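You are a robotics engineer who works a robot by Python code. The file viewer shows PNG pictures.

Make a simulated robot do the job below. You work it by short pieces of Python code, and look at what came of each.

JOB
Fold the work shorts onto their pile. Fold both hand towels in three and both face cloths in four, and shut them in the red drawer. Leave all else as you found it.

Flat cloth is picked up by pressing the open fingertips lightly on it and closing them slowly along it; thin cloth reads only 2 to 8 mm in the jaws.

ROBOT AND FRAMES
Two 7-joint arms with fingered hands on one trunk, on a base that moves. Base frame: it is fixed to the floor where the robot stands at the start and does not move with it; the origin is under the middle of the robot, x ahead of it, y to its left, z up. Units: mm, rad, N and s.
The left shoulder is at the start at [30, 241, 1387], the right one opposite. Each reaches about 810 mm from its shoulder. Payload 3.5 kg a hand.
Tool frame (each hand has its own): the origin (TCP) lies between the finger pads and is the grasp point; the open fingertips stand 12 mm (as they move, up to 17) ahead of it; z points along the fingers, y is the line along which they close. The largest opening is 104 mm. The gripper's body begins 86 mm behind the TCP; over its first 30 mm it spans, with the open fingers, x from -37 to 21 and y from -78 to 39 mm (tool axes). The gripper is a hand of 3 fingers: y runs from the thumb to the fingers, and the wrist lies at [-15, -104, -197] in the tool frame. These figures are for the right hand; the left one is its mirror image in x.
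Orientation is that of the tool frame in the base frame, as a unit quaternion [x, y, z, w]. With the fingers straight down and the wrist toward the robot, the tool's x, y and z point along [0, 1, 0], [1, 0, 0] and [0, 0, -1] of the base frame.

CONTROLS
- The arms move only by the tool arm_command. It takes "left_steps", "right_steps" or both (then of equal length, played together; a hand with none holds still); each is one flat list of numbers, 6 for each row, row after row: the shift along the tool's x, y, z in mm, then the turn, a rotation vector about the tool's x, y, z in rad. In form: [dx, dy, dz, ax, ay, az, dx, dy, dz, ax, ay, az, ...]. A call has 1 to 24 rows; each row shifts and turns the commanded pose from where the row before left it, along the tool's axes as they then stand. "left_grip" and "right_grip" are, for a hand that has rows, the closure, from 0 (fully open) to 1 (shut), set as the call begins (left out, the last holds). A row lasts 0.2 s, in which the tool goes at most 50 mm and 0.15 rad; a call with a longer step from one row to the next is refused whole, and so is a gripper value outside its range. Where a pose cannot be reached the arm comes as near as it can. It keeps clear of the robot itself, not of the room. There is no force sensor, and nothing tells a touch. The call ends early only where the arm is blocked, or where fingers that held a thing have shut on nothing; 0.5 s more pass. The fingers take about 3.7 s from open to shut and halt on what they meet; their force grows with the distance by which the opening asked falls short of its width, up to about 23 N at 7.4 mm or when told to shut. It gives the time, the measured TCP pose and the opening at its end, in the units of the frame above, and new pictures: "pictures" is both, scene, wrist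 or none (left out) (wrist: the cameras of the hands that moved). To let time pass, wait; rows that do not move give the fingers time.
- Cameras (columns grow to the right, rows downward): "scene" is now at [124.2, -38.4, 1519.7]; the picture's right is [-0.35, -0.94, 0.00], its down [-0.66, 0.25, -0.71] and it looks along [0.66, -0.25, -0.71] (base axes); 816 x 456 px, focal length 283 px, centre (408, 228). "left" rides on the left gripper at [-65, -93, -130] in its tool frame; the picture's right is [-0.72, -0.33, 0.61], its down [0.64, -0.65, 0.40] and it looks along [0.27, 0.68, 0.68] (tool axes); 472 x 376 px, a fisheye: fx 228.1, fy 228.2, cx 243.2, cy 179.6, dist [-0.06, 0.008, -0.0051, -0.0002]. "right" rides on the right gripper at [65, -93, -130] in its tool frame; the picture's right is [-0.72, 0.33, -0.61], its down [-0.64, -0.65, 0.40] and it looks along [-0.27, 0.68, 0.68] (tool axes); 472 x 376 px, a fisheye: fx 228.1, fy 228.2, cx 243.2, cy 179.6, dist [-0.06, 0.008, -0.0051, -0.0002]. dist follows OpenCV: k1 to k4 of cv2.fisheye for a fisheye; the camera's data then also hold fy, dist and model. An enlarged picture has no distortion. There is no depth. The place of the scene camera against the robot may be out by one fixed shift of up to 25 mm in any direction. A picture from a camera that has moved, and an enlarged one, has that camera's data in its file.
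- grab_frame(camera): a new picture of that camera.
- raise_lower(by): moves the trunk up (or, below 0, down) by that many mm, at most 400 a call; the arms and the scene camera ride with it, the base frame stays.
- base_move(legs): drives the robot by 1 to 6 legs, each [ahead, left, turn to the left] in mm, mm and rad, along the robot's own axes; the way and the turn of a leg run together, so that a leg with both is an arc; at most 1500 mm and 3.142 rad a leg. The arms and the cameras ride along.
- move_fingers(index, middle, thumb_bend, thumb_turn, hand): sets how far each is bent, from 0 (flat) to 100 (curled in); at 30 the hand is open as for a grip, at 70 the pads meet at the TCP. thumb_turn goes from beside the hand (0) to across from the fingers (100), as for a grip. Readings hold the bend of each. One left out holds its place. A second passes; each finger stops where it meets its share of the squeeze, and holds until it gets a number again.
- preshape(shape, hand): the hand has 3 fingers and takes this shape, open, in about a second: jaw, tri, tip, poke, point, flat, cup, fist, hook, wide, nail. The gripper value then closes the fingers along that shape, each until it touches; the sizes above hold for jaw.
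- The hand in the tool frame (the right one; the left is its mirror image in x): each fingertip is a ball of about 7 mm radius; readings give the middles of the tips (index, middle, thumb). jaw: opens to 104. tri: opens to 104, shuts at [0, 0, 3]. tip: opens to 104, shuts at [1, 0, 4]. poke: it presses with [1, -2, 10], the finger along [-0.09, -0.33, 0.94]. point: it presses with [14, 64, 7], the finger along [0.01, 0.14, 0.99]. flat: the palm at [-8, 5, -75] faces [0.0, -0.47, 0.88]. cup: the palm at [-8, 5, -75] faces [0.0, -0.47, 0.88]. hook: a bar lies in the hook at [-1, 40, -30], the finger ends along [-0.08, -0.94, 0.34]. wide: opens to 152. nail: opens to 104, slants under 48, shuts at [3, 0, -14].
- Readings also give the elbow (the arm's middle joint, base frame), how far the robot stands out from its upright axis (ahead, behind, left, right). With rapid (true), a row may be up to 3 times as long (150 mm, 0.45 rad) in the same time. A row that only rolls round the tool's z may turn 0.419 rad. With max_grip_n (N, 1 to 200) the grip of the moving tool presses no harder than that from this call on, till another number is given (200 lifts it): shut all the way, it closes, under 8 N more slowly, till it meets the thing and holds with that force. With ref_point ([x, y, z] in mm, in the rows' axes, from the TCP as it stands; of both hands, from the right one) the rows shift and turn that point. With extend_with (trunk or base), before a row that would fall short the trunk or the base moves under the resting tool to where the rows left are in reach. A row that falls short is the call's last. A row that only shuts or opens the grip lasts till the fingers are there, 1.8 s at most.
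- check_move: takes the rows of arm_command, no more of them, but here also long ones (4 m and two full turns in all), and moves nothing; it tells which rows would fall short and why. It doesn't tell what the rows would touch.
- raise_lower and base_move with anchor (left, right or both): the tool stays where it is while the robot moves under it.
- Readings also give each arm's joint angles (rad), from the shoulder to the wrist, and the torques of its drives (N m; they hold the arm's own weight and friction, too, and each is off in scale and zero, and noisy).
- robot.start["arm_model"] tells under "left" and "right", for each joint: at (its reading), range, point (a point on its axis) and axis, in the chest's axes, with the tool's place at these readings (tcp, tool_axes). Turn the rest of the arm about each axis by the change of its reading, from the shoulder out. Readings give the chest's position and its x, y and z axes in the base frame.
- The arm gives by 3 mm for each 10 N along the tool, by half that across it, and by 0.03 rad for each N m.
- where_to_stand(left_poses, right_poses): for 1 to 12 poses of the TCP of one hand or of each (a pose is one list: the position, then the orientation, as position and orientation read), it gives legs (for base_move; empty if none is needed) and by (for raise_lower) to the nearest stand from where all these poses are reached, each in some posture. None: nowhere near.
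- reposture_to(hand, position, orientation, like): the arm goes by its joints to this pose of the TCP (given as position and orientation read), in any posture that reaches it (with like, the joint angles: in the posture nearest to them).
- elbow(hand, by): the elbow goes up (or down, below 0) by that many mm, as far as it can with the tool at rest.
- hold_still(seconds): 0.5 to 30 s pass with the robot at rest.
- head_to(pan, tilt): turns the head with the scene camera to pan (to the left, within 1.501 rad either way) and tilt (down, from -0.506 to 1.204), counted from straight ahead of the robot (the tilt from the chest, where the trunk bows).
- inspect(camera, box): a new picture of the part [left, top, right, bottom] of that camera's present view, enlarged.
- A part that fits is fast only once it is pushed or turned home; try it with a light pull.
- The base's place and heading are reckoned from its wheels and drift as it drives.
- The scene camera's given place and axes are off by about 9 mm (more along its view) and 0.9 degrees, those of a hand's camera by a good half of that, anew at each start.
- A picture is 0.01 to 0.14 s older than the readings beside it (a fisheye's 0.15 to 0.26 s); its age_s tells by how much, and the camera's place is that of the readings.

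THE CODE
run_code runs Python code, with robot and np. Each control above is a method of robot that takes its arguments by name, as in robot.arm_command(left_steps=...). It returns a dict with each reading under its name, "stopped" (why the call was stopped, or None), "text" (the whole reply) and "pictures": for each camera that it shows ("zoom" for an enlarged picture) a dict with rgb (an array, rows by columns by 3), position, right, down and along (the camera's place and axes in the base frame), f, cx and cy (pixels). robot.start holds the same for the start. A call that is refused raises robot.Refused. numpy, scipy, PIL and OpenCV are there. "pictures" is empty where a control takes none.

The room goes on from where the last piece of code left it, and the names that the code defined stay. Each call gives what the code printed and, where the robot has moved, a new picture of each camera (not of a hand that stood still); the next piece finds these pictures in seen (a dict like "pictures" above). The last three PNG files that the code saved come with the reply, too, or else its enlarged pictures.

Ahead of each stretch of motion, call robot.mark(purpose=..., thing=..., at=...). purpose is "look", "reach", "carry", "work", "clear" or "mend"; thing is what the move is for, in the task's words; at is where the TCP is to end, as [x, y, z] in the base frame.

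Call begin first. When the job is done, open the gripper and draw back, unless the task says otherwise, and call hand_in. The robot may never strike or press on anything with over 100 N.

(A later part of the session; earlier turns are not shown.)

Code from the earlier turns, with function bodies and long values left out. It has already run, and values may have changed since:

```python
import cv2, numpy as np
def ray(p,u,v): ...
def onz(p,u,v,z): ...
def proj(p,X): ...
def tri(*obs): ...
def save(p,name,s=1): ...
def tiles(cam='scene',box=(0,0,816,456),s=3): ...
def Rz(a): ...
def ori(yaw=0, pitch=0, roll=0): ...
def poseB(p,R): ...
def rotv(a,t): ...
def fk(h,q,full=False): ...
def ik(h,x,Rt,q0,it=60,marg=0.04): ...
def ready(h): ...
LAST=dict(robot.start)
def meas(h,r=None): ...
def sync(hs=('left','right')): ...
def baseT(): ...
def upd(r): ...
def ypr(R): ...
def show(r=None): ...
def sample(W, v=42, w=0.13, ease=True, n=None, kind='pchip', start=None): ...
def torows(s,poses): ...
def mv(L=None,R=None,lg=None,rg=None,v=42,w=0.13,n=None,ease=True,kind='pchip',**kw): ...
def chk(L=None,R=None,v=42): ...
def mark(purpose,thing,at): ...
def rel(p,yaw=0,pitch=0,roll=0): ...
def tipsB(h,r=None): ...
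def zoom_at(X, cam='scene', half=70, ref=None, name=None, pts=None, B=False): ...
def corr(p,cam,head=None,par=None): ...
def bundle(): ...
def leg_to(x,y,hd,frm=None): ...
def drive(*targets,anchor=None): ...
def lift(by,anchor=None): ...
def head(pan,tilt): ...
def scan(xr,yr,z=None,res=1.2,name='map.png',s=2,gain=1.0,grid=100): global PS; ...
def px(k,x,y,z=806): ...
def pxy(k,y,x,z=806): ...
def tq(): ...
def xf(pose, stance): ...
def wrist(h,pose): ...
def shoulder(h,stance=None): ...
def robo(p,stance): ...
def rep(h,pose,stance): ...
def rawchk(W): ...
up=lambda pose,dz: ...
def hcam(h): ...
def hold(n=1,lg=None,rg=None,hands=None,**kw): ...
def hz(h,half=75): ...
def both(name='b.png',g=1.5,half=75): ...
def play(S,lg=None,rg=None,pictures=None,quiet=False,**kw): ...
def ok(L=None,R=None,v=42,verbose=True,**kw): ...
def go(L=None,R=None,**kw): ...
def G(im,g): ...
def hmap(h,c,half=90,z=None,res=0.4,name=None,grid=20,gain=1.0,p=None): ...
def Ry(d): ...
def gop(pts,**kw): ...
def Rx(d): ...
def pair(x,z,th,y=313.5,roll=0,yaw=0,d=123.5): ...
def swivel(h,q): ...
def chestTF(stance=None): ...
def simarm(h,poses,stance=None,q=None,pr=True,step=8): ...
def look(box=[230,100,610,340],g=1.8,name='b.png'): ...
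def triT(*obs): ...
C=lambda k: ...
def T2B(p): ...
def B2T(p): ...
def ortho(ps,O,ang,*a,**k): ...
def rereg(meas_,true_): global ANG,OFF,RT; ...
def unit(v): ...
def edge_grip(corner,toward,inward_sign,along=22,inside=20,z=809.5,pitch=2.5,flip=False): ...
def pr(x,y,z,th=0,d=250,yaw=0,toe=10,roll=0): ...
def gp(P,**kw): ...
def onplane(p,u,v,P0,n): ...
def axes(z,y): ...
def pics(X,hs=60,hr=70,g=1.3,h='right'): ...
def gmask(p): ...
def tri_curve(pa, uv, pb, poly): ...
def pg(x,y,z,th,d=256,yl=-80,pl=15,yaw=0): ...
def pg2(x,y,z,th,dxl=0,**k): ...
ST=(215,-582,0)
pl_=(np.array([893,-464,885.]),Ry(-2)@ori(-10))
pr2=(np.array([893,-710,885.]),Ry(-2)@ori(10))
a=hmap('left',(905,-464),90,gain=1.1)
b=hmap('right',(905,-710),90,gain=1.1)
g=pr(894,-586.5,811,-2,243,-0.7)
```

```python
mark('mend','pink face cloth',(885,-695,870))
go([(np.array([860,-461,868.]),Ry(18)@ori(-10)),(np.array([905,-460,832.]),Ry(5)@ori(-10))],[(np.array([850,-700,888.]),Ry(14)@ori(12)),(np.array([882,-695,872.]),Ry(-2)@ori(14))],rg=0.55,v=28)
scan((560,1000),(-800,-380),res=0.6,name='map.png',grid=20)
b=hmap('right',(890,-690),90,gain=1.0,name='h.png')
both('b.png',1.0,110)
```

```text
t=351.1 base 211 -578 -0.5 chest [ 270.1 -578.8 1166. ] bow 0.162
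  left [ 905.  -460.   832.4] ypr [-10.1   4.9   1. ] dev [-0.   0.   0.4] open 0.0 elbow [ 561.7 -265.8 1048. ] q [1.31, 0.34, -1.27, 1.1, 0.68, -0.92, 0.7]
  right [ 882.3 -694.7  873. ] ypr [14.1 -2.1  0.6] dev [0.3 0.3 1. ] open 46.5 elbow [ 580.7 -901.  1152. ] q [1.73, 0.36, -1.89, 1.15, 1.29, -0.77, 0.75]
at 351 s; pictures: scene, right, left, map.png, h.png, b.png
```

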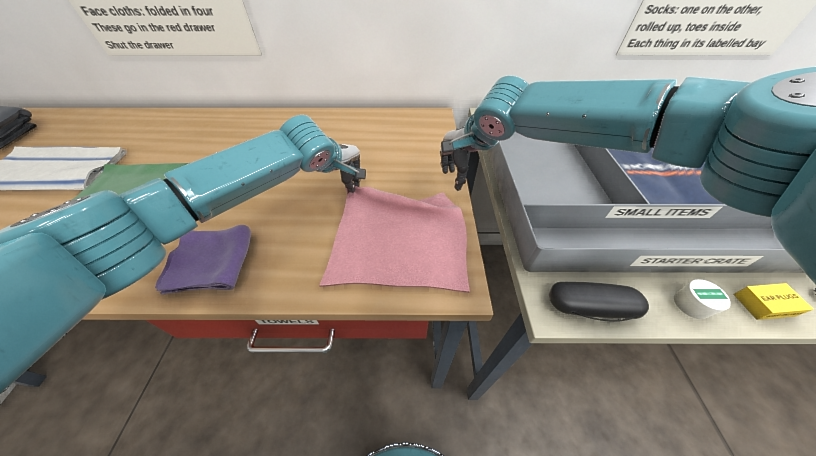

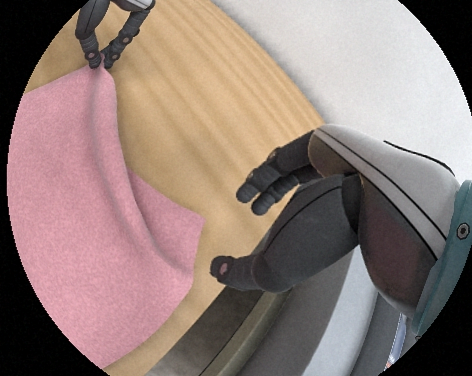

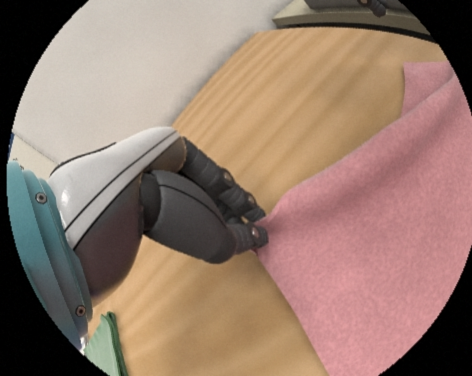

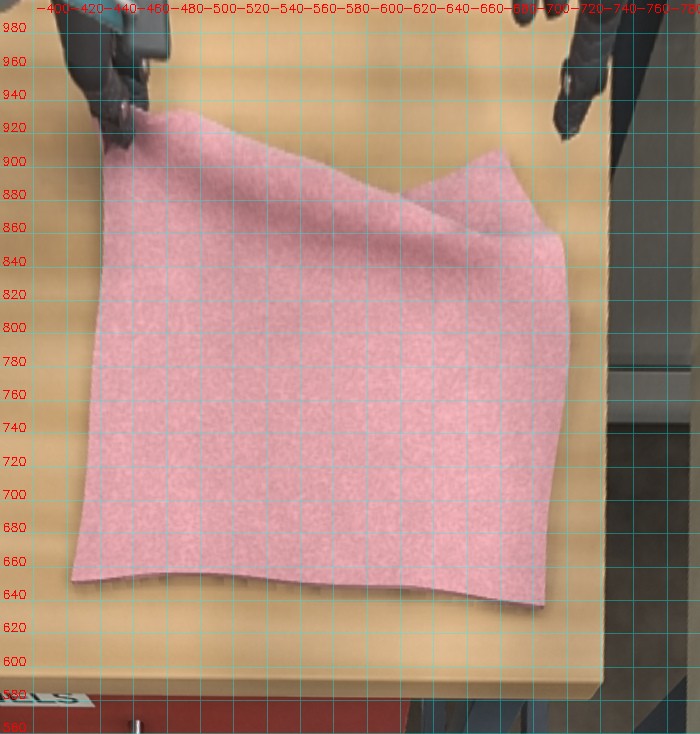

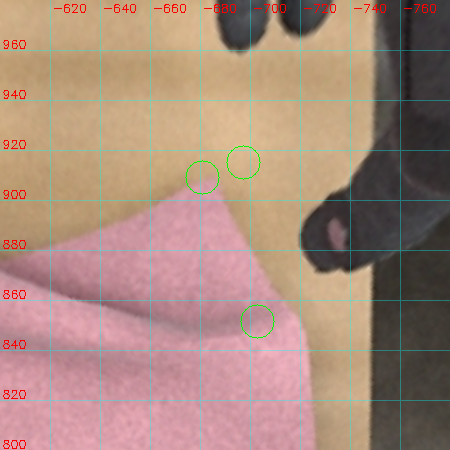

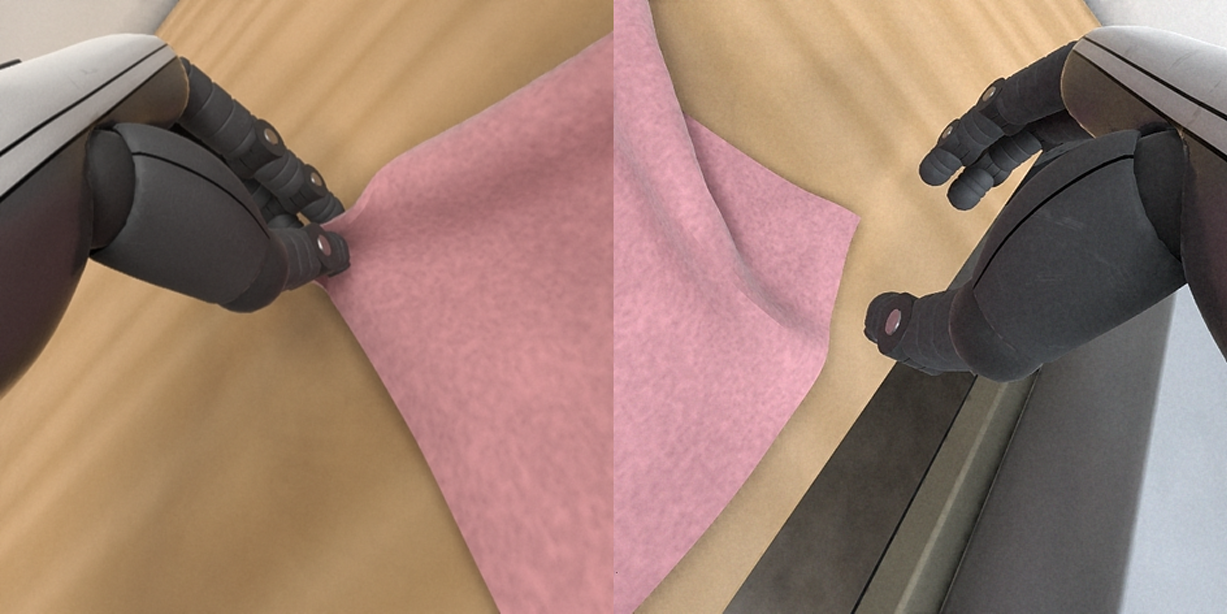

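```python
mark('mend','pink face cloth',(884,-670,811))
go(R=[(np.array([884,-672,840.]),ori(22,0)),(np.array([883,-670,810.]),ori(23,0.5))],rg=0.62,v=22)
a=hz('right',60)
hold(7,rg=1)
b=hz('right',60)
go(R=[(np.array([886,-680,836.]),Ry(3)@ori(16))],v=15)
c=hz('right',60);save(np.hstack([a,b,c]),'b.png')
print(LAST['left_fingertips'],LAST['right_fingertips'])
```

```text
t=352.5 base 211 -578 -0.5 chest [ 269.7 -578.9 1166.1] bow 0.161
  left [ 904.9 -459.9  832.5] ypr [-10.1   5.    1.2] dev [-0.1  0.1  0.5] open 0.0 elbow [ 561.3 -264.9 1048. ] q [1.3, 0.34, -1.27, 1.1, 0.68, -0.92, 0.71]
  right [ 883.1 -670.1  812.3] ypr [22.9  0.6 -0. ] dev [ 0.1 -0.1  2.3] open 38.0 elbow [ 581.2 -880.4 1109. ] q [1.58, 0.29, -1.88, 1.02, 1.25, -0.6, 0.59]
t=355.8 base 211 -578 -0.5 chest [ 269.8 -578.9 1166. ] bow 0.161
  left [ 904.8 -460.   832.4] ypr [-10.1   5.    1.2] dev [-0.2 -0.   0.4] open 0.0 elbow [ 561.3 -264.9 1048. ] q [1.3, 0.34, -1.27, 1.1, 0.68, -0.92, 0.71]
  right [ 883.  -669.8  812.3] ypr [22.9  0.6 -0. ] dev [0.  0.2 2.3] open 0.0 elbow [ 580.2 -880.8 1109. ] q [1.58, 0.29, -1.88, 1.03, 1.25, -0.6, 0.59]
t=356.9 base 211 -578 -0.5 chest [ 269.7 -579.1 1167.4] bow 0.160
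  left [ 905.  -460.2  832.2] ypr [-10.1   5.    1.2] dev [-0.  -0.2  0.2] open 0.0 elbow [ 561.7 -265.8 1049. ] q [1.3, 0.34, -1.28, 1.09, 0.68, -0.91, 0.71]
  right [ 886.3 -680.6  836.3] ypr [16.   2.9 -0.6] dev [ 0.3 -0.6  0.3] open 0.0 elbow [ 580.6 -892.5 1128. ] q [1.64, 0.33, -1.92, 1.14, 1.08, -0.66, 0.89]
[[-7.2, 4.3, 4.9], [11.2, 2.6, 3.7], [-1.0, -10.5, 2.7]] [[6.8, 0.2, 3.3], [-10.2, -2.5, 1.3], [-0.9, -3.8, 0.4]]
at 357 s; pictures: scene, right, b.png
```

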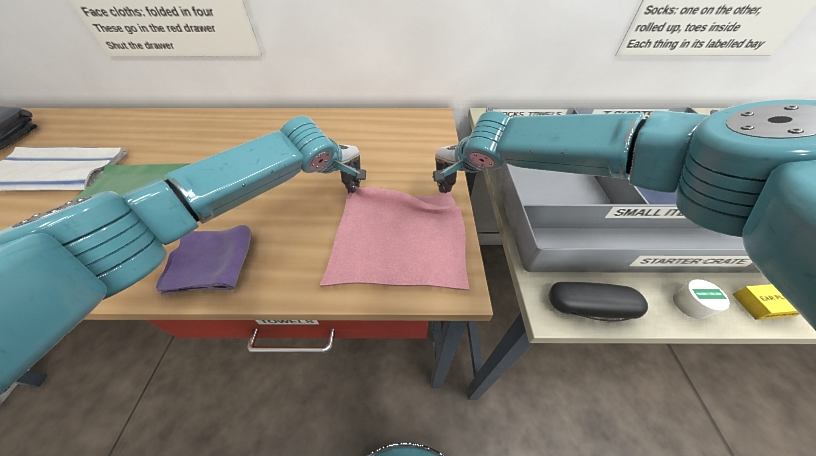

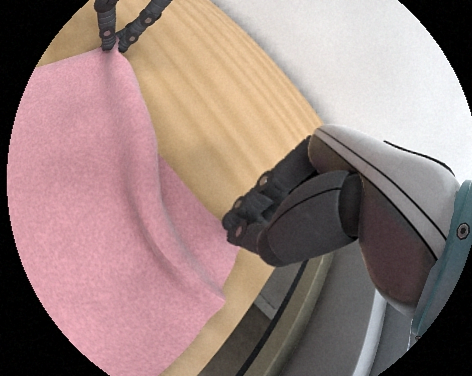

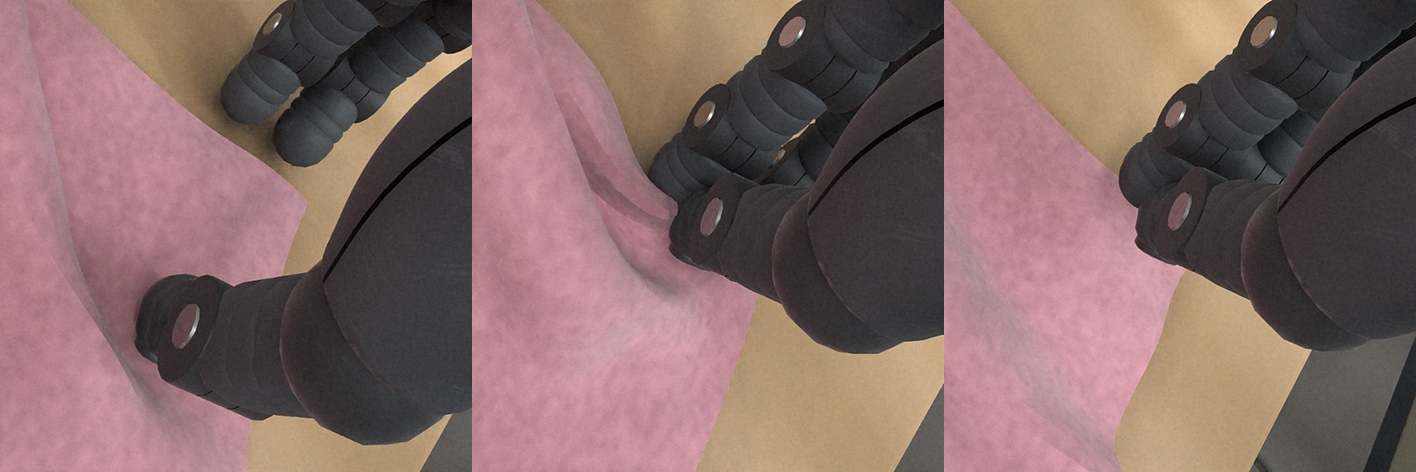

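```python
mark('mend','pink face cloth',(880,-668,850))
go(R=[(np.array([882,-674,848.]),ori(18,0))],rg=0.52,n=6)
b=hmap('right',(885,-675),80,gain=1.0,res=0.25,name='h.png',grid=10)
scan((760,1000),(-760,-400),res=0.35,name='map.png',grid=20,s=4)
print(LAST['right_fingertips'])
```

```text
t=358.5 base 211 -578 -0.5 chest [ 269.8 -579.1 1167.4] bow 0.160
  left [ 905.1 -460.   832.2] ypr [-10.1   5.    1.2] dev [ 0.1 -0.   0.2] open 0.0 elbow [ 561.7 -265.8 1049. ] q [1.3, 0.34, -1.28, 1.09, 0.68, -0.91, 0.71]
  right [ 882.3 -674.6  848.7] ypr [18.2  0.2  0.1] dev [ 0.3 -0.6  0.7] open 49.2 elbow [ 581.7 -889.9 1135. ] q [1.66, 0.32, -1.89, 1.12, 1.22, -0.69, 0.74]
[[5.7, 32.0, 4.7], [-11.2, 31.6, 3.2], [0.0, -31.9, 2.9]]
at 359 s; pictures: scene, right, h.png, map.png
```

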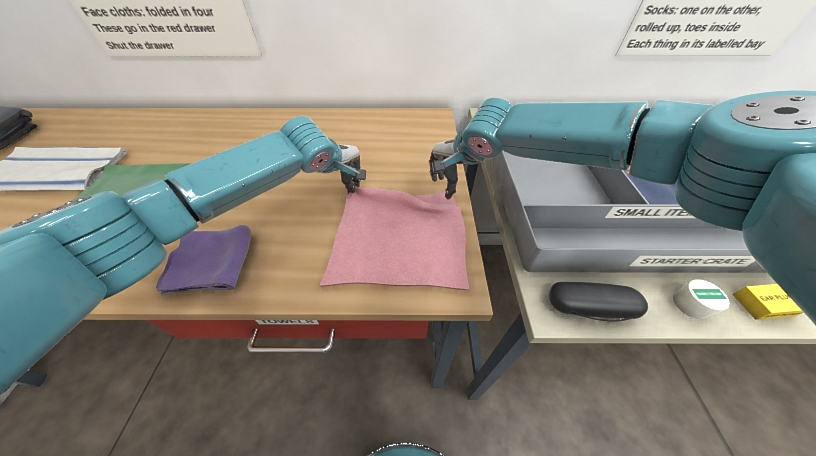

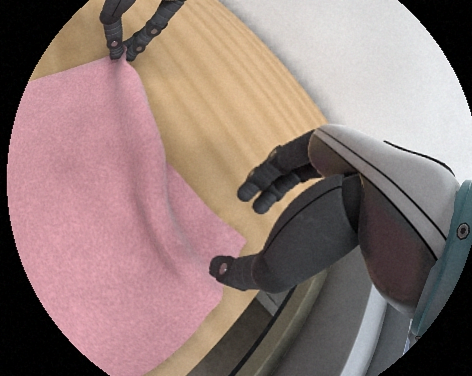

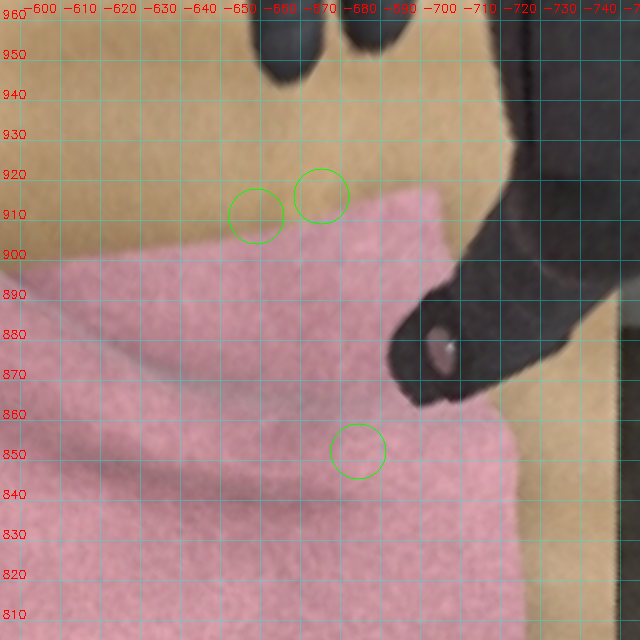

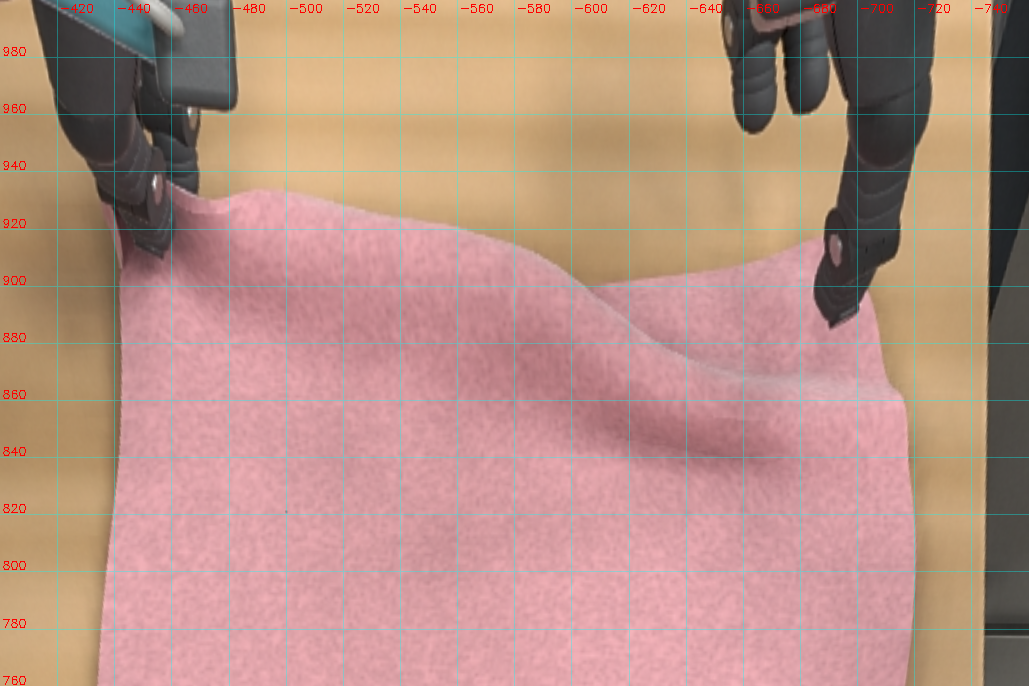

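```python
mark('mend','pink face cloth',(888,-680,811))
go(R=[(np.array([888,-680,830.]),ori(14,0)),(np.array([888,-680,811.]),ori(14,0))],rg=0.55,v=18)
a=hz('right',60)
hold(10,rg=1,max_grip_n=12)
print(LAST['right_fingertips'])
b=hz('right',60)
go(R=[(np.array([889,-681,830.]),ori(13,1))],v=8)
c=hz('right',60);save(np.hstack([a,b,c]),'b.png')
print(LAST['left_fingertips'],LAST['right_fingertips'])
zl=zoom_at((889,-681,825),'left',30);save(zl['rgb'],'l.png',1.5)
```

```text
t=359.7 base 211 -578 -0.5 chest [ 269.4 -579.  1167.5] bow 0.160
  left [ 904.9 -460.   832.4] ypr [-10.1   5.    1.2] dev [-0.1 -0.   0.4] open 0.0 elbow [ 561.7 -265.8 1049. ] q [1.3, 0.34, -1.28, 1.09, 0.68, -0.91, 0.71]
  right [ 888.1 -679.9  812.4] ypr [13.9  0.2  0.1] dev [0.1 0.1 1.4] open 47.5 elbow [ 581.6 -875.9 1111. ] q [1.58, 0.27, -1.89, 1.02, 1.15, -0.66, 0.82]
t=364.3 base 211 -578 -0.5 chest [ 269.4 -578.9 1167.4] bow 0.160
  left [ 904.9 -459.9  832.4] ypr [-10.1   5.    1.2] dev [-0.1  0.1  0.4] open 0.0 elbow [ 561.7 -265.8 1049. ] q [1.3, 0.34, -1.28, 1.09, 0.68, -0.91, 0.71]
  right [ 887.8 -679.7  812.9] ypr [13.9  0.2  0.1] dev [-0.2  0.3  1.9] open 0.7 elbow [ 581.6 -875.9 1112. ] q [1.58, 0.27, -1.89, 1.02, 1.14, -0.66, 0.82]
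[[7.2, 3.9, 3.9], [-11.3, 3.0, 4.6], [-1.3, -14.9, 2.9]]
t=365.6 base 211 -578 -0.5 chest [ 270.  -578.9 1166.5] bow 0.161
  left [ 905.2 -459.9  832.3] ypr [-10.1   5.    1.2] dev [0.2 0.1 0.3] open 0.0 elbow [ 561.3 -264.9 1049. ] q [1.3, 0.34, -1.28, 1.1, 0.68, -0.92, 0.71]
  right [ 889.1 -681.1  830. ] ypr [13.   0.9 -0. ] dev [ 0.1 -0.1 -0. ] open 0.7 elbow [ 582.8 -881.9 1125. ] q [1.64, 0.29, -1.92, 1.08, 1.13, -0.68, 0.89]
[[-7.2, 4.3, 4.9], [11.2, 2.6, 3.7], [-1.0, -10.5, 2.7]] [[6.5, 4.3, 4.0], [-11.3, 3.0, 4.6], [-1.3, -14.9, 2.9]]
at 366 s; pictures: scene, right, b.png, l.png
```

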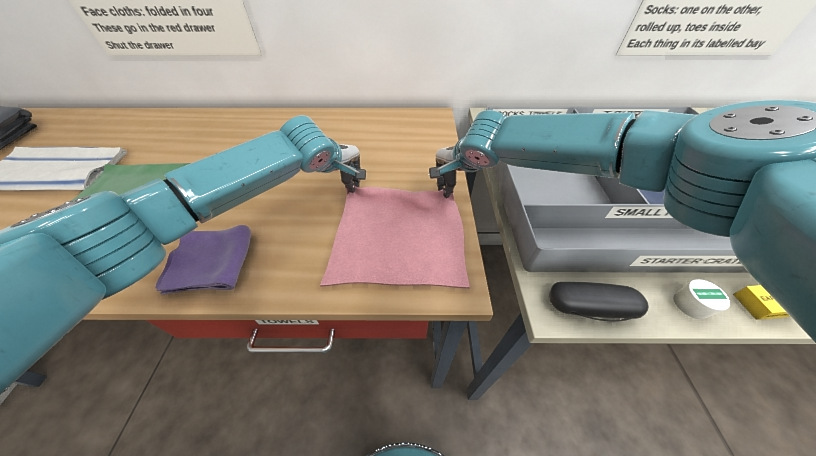

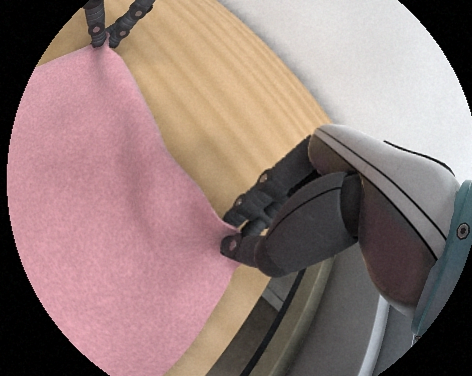

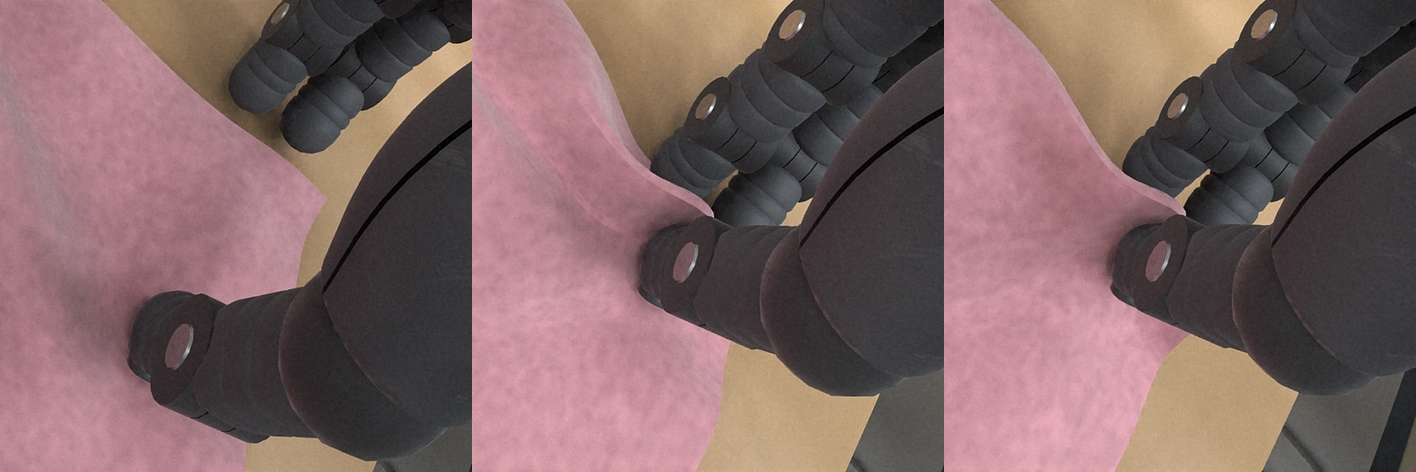

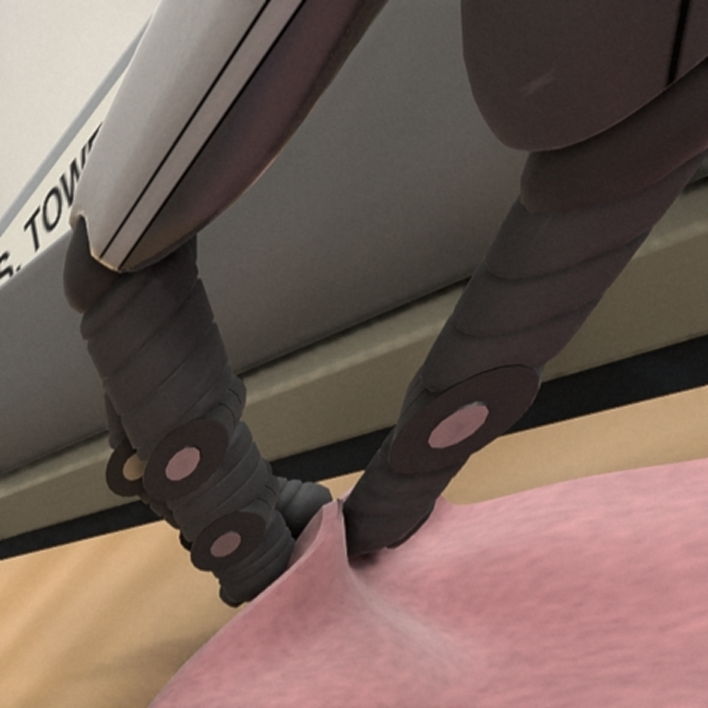

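```python
mark('work','pink face cloth',(740,-452,868))
gp([pr(885,-572,845,6,230,-2),pr(850,-571,874,18,233,-2.2),pr(800,-569,884,33,234,-2.4),pr(745,-567,868,46,234,-2.4)],v=24)
both('b.png',1.0,110)
scan((580,940),(-760,-380),z=808,res=0.45,name='map.png',grid=20,s=3)
print(LAST['left_fingertips'],LAST['right_fingertips'])
```

```text
t=367.8 base 211 -578 -0.5 chest [ 269.9 -579.1 1167. ] bow 0.161
  left [ 749.5 -450.6  868.4] ypr [-16.9  45.   10.5] dev [-0.4 -0.5  0.4] open 0.0 elbow [ 433.5 -152.9  971. ] q [0.76, 0.75, -1.31, 2.07, -0.69, -1.1, 1.44]
  right [ 739.7 -683.9  868. ] ypr [11.5 45.  -9.8] dev [-0.4  0.  -0. ] open 0.3 elbow [ 540.8 -955.4 1065. ] q [1.41, 0.54, -2.09, 2.05, -0.46, -1.59, 1.89]
[[-7.4, 3.5, 4.5], [11.2, 2.6, 3.7], [-1.3, -9.3, 3.1]] [[7.6, 4.7, 4.9], [-11.2, 4.2, 3.9], [-0.7, -11.8, 1.9]]
at 368 s; pictures: scene, right, left, b.png, map.png
```

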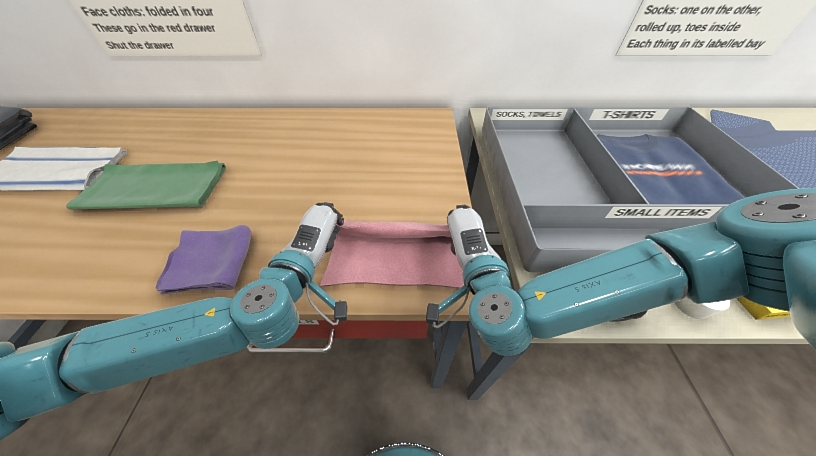

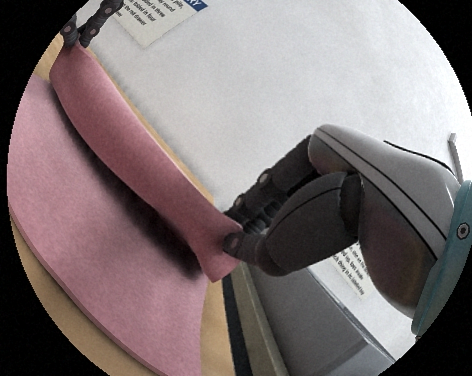

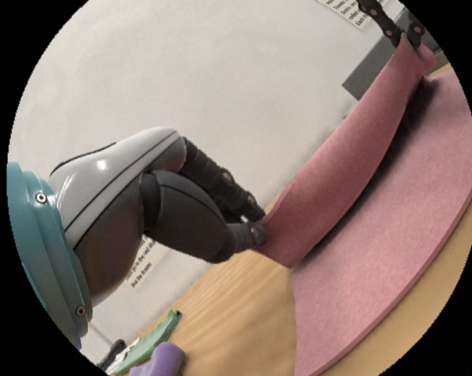

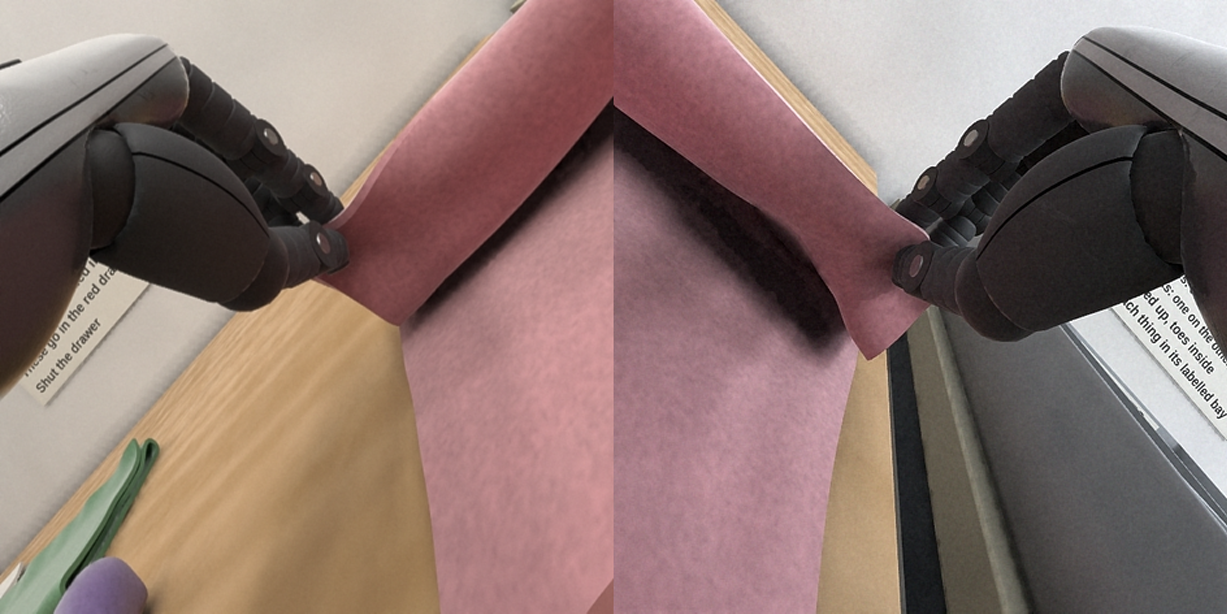

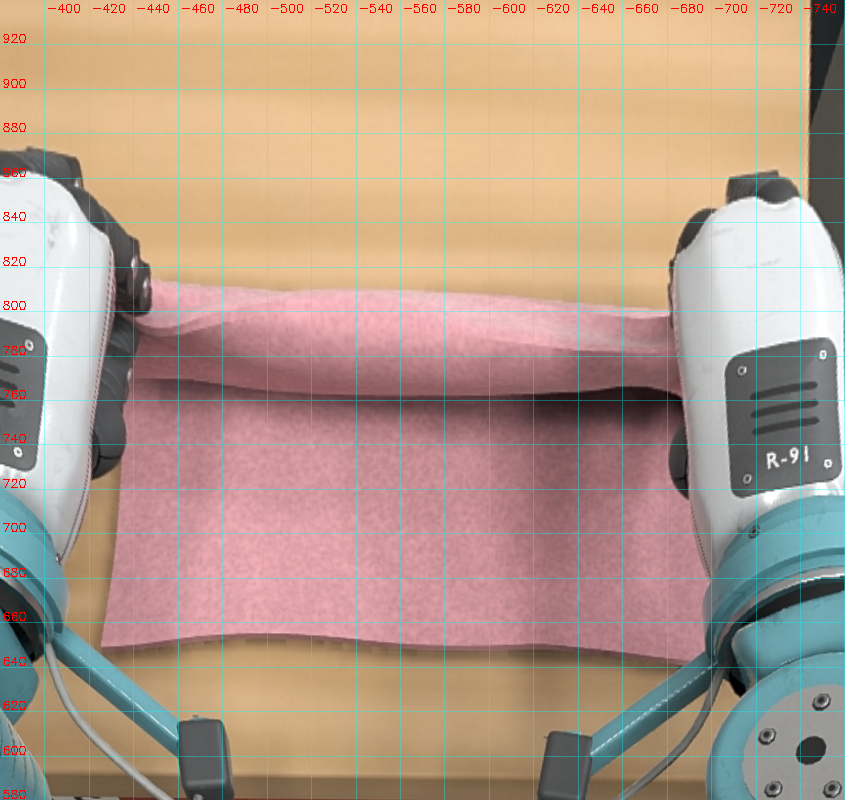

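```python
mark('work','pink face cloth',(695,-450,836))
gp([pr(715,-566,850,52,236,-2.2),pr(690,-565,835,55,237,-2)],v=20)
both('b.png',1.0,110)
scan((580,940),(-760,-380),z=810,res=0.45,name='map.png',grid=20,s=3)
print(LAST['left_fingertips'],LAST['right_fingertips'])
```

```text
t=369.4 base 211 -578 -0.5 chest [ 269.9 -578.9 1166.6] bow 0.161
  left [ 693.8 -447.   835. ] ypr [-19.2  53.6  14. ] dev [-0.4 -0.5  0. ] open 0.0 elbow [ 394.1 -151.2  948. ] q [0.59, 0.76, -1.41, 2.03, -1.14, -1.19, 1.66]
  right [ 686.  -683.3  834.9] ypr [ 14.6  53.9 -13.7] dev [ 0.1  0.1 -0.1] open 0.3 elbow [ 500.6 -954.   994. ] q [1.11, 0.54, -2.06, 1.99, -0.87, -1.72, 1.83]
[[-7.4, 3.5, 4.5], [11.2, 2.6, 3.7], [-1.3, -9.3, 3.1]] [[7.6, 4.7, 4.9], [-11.5, 4.4, 5.8], [-0.7, -11.8, 1.9]]
at 369 s; pictures: scene, right, left, b.png, map.png
```

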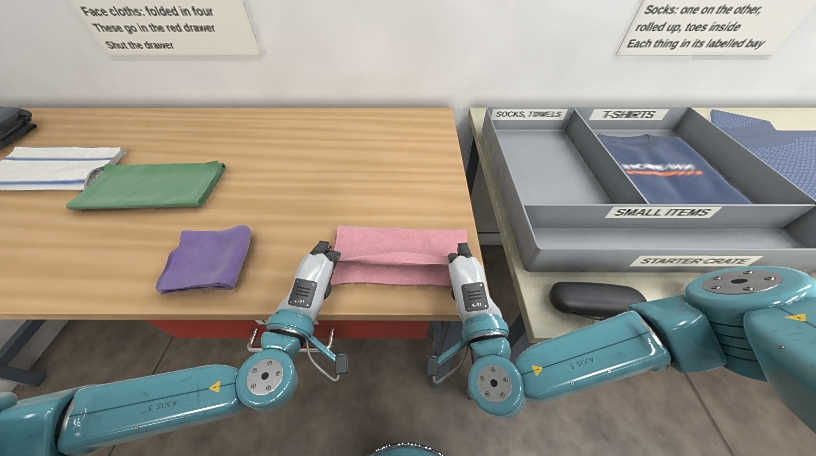

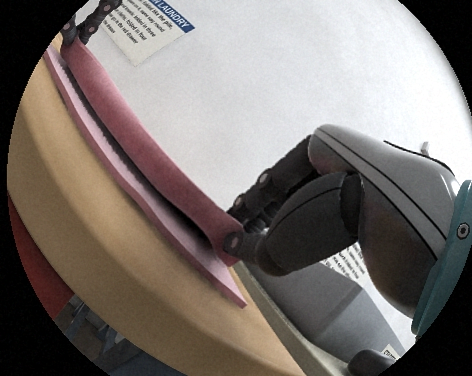

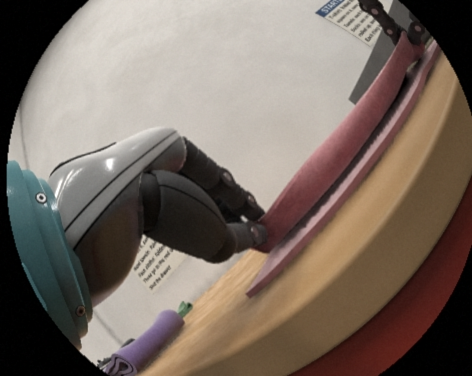

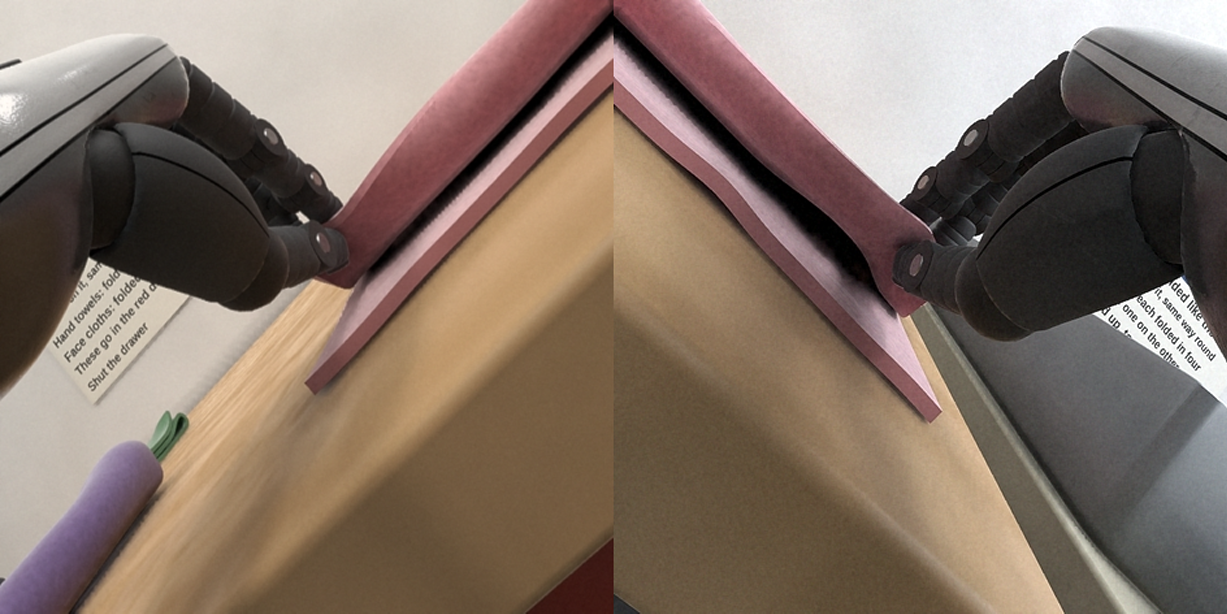

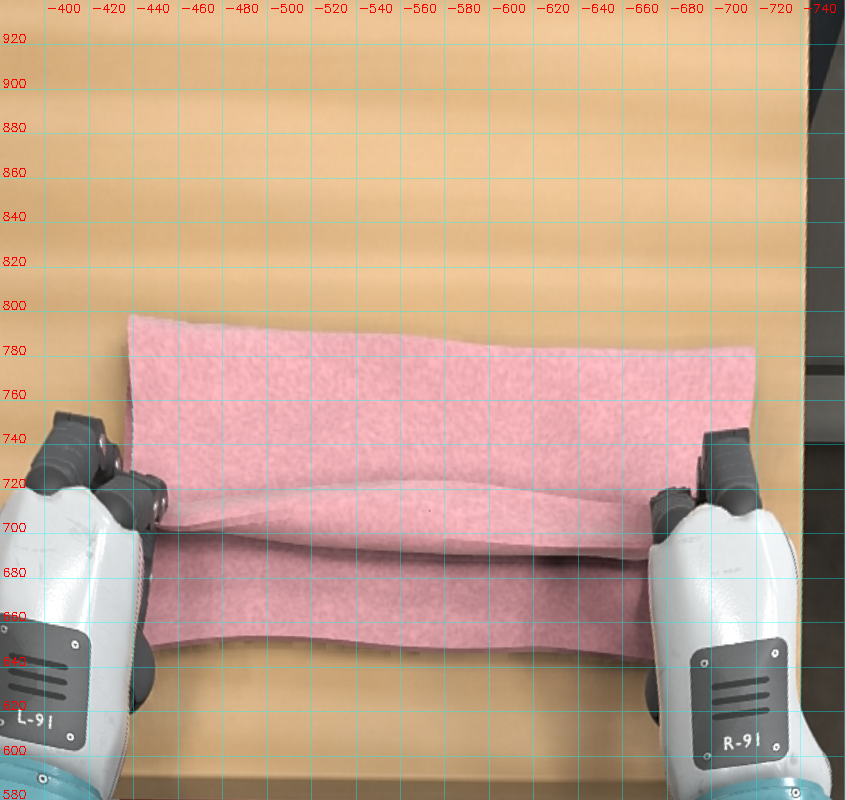

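```python
gp([pr(683,-565,826,57,238,-0.6)],v=12,quiet=True)
mark('clear','pink face cloth',(640,-447,830))
gp([pr(682,-565,829,56,238,-0.6),pr(680,-565,832,54,238,-0.6)],n=5,lg=0.8,rg=0.8)
both('b.png',1.0,110)
scan((580,860),(-760,-380),z=810,res=0.45,name='map.png',grid=20,s=3)
```

```text
t=371.4 base 211 -578 -0.5 chest [ 270.  -578.9 1166.4] bow 0.161
  left [ 681.8 -445.4  831.4] ypr [-17.2  52.9  13.5] dev [ 0.6  0.6 -0.6] open 19.1 elbow [ 387.2 -152.9  944. ] q [0.55, 0.76, -1.41, 2.05, -1.14, -1.23, 1.64]
  right [ 679.3 -684.3  831.8] ypr [ 15.9  53.  -13.1] dev [ 0.5 -0.3 -0.2] open 21.1 elbow [ 488.8 -965.1  988. ] q [1.06, 0.58, -2.02, 2.02, -0.91, -1.66, 1.8]
at 372 s; pictures: scene, right, left, b.png, map.png
```

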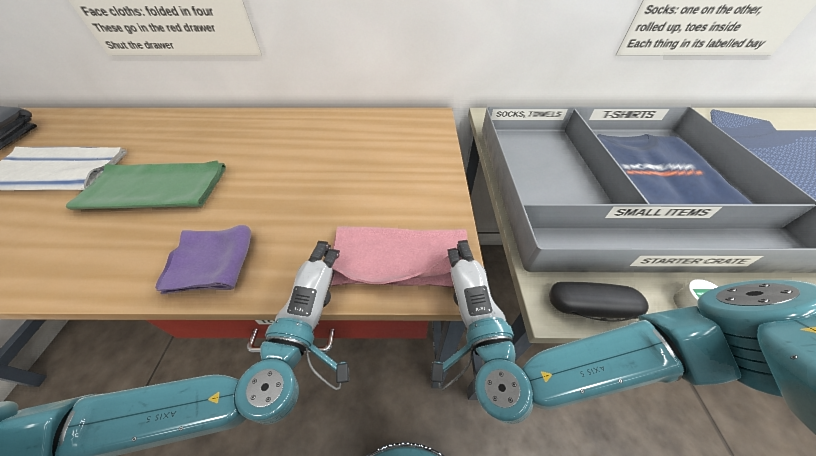

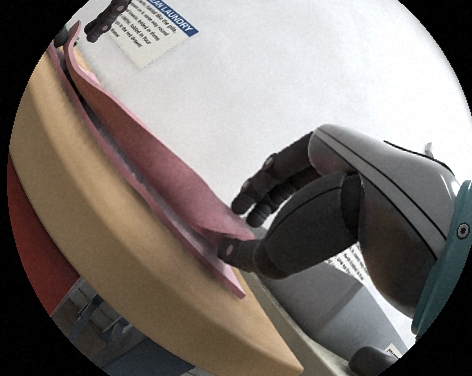

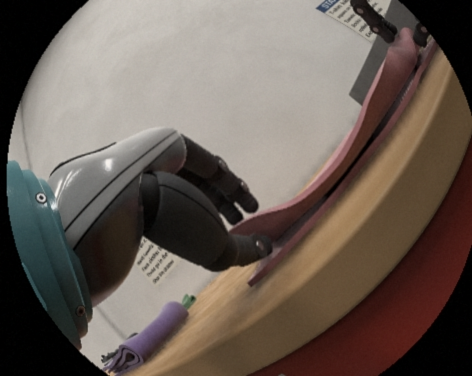

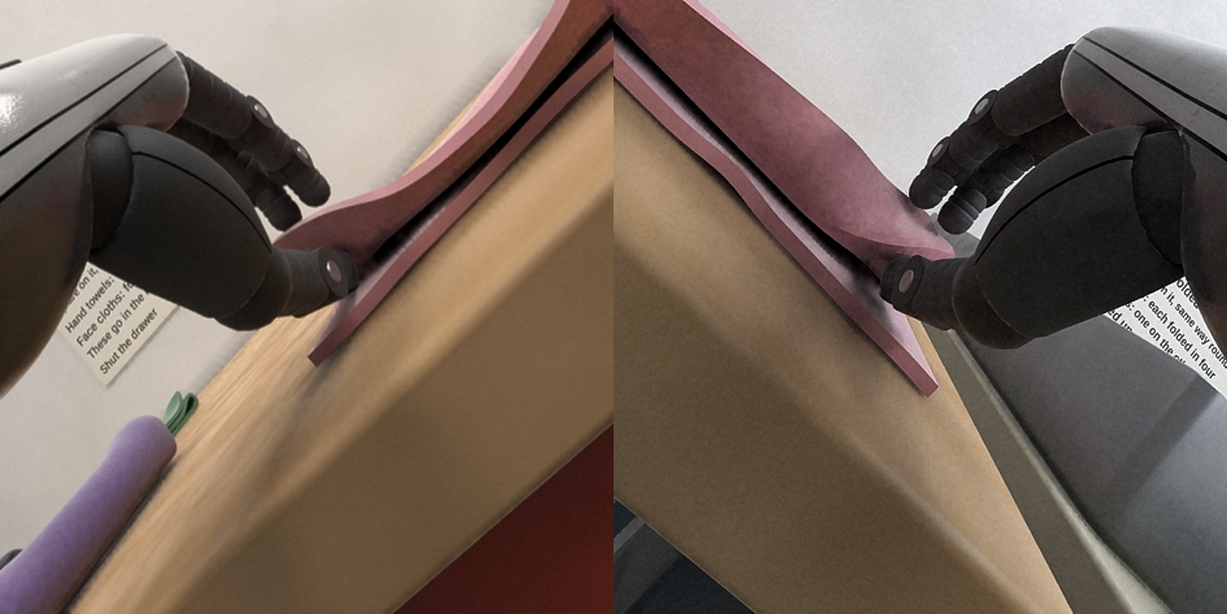

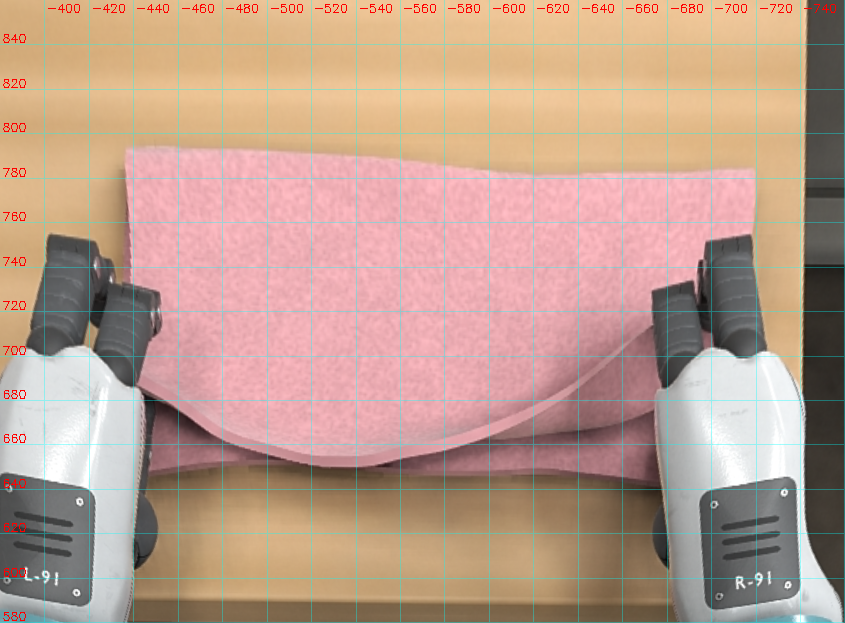

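```python
mark('clear','pink face cloth',(610,-447,835))
gp([pr(660,-565,829,44,238,-0.6),pr(630,-565,828,40,238,-0.6),pr(605,-565,838,40,244,-0.6)],v=18)
both('b.png',1.0,110)
scan((580,860),(-760,-380),z=808,res=0.45,name='map.png',grid=20,s=3)
```

```text
t=373.2 base 211 -578 -0.5 chest [ 270.2 -579.  1166.4] bow 0.161
  left [ 606.6 -443.1  837.8] ypr [-13.4  39.3   8. ] dev [ 0.3 -0.1 -0.2] open 19.1 elbow [ 365.2 -132.5  954. ] q [0.48, 0.84, -1.44, 2.37, -0.92, -1.36, 1.42]
  right [ 604.4 -686.8  837.7] ypr [12.3 39.3 -8. ] dev [ 0.7  0.2 -0.3] open 20.8 elbow [ 473.5 -980.8  986. ] q [1.02, 0.65, -2.01, 2.33, -0.76, -1.76, 1.64]
at 373 s; pictures: scene, right, left, b.png, map.png
```

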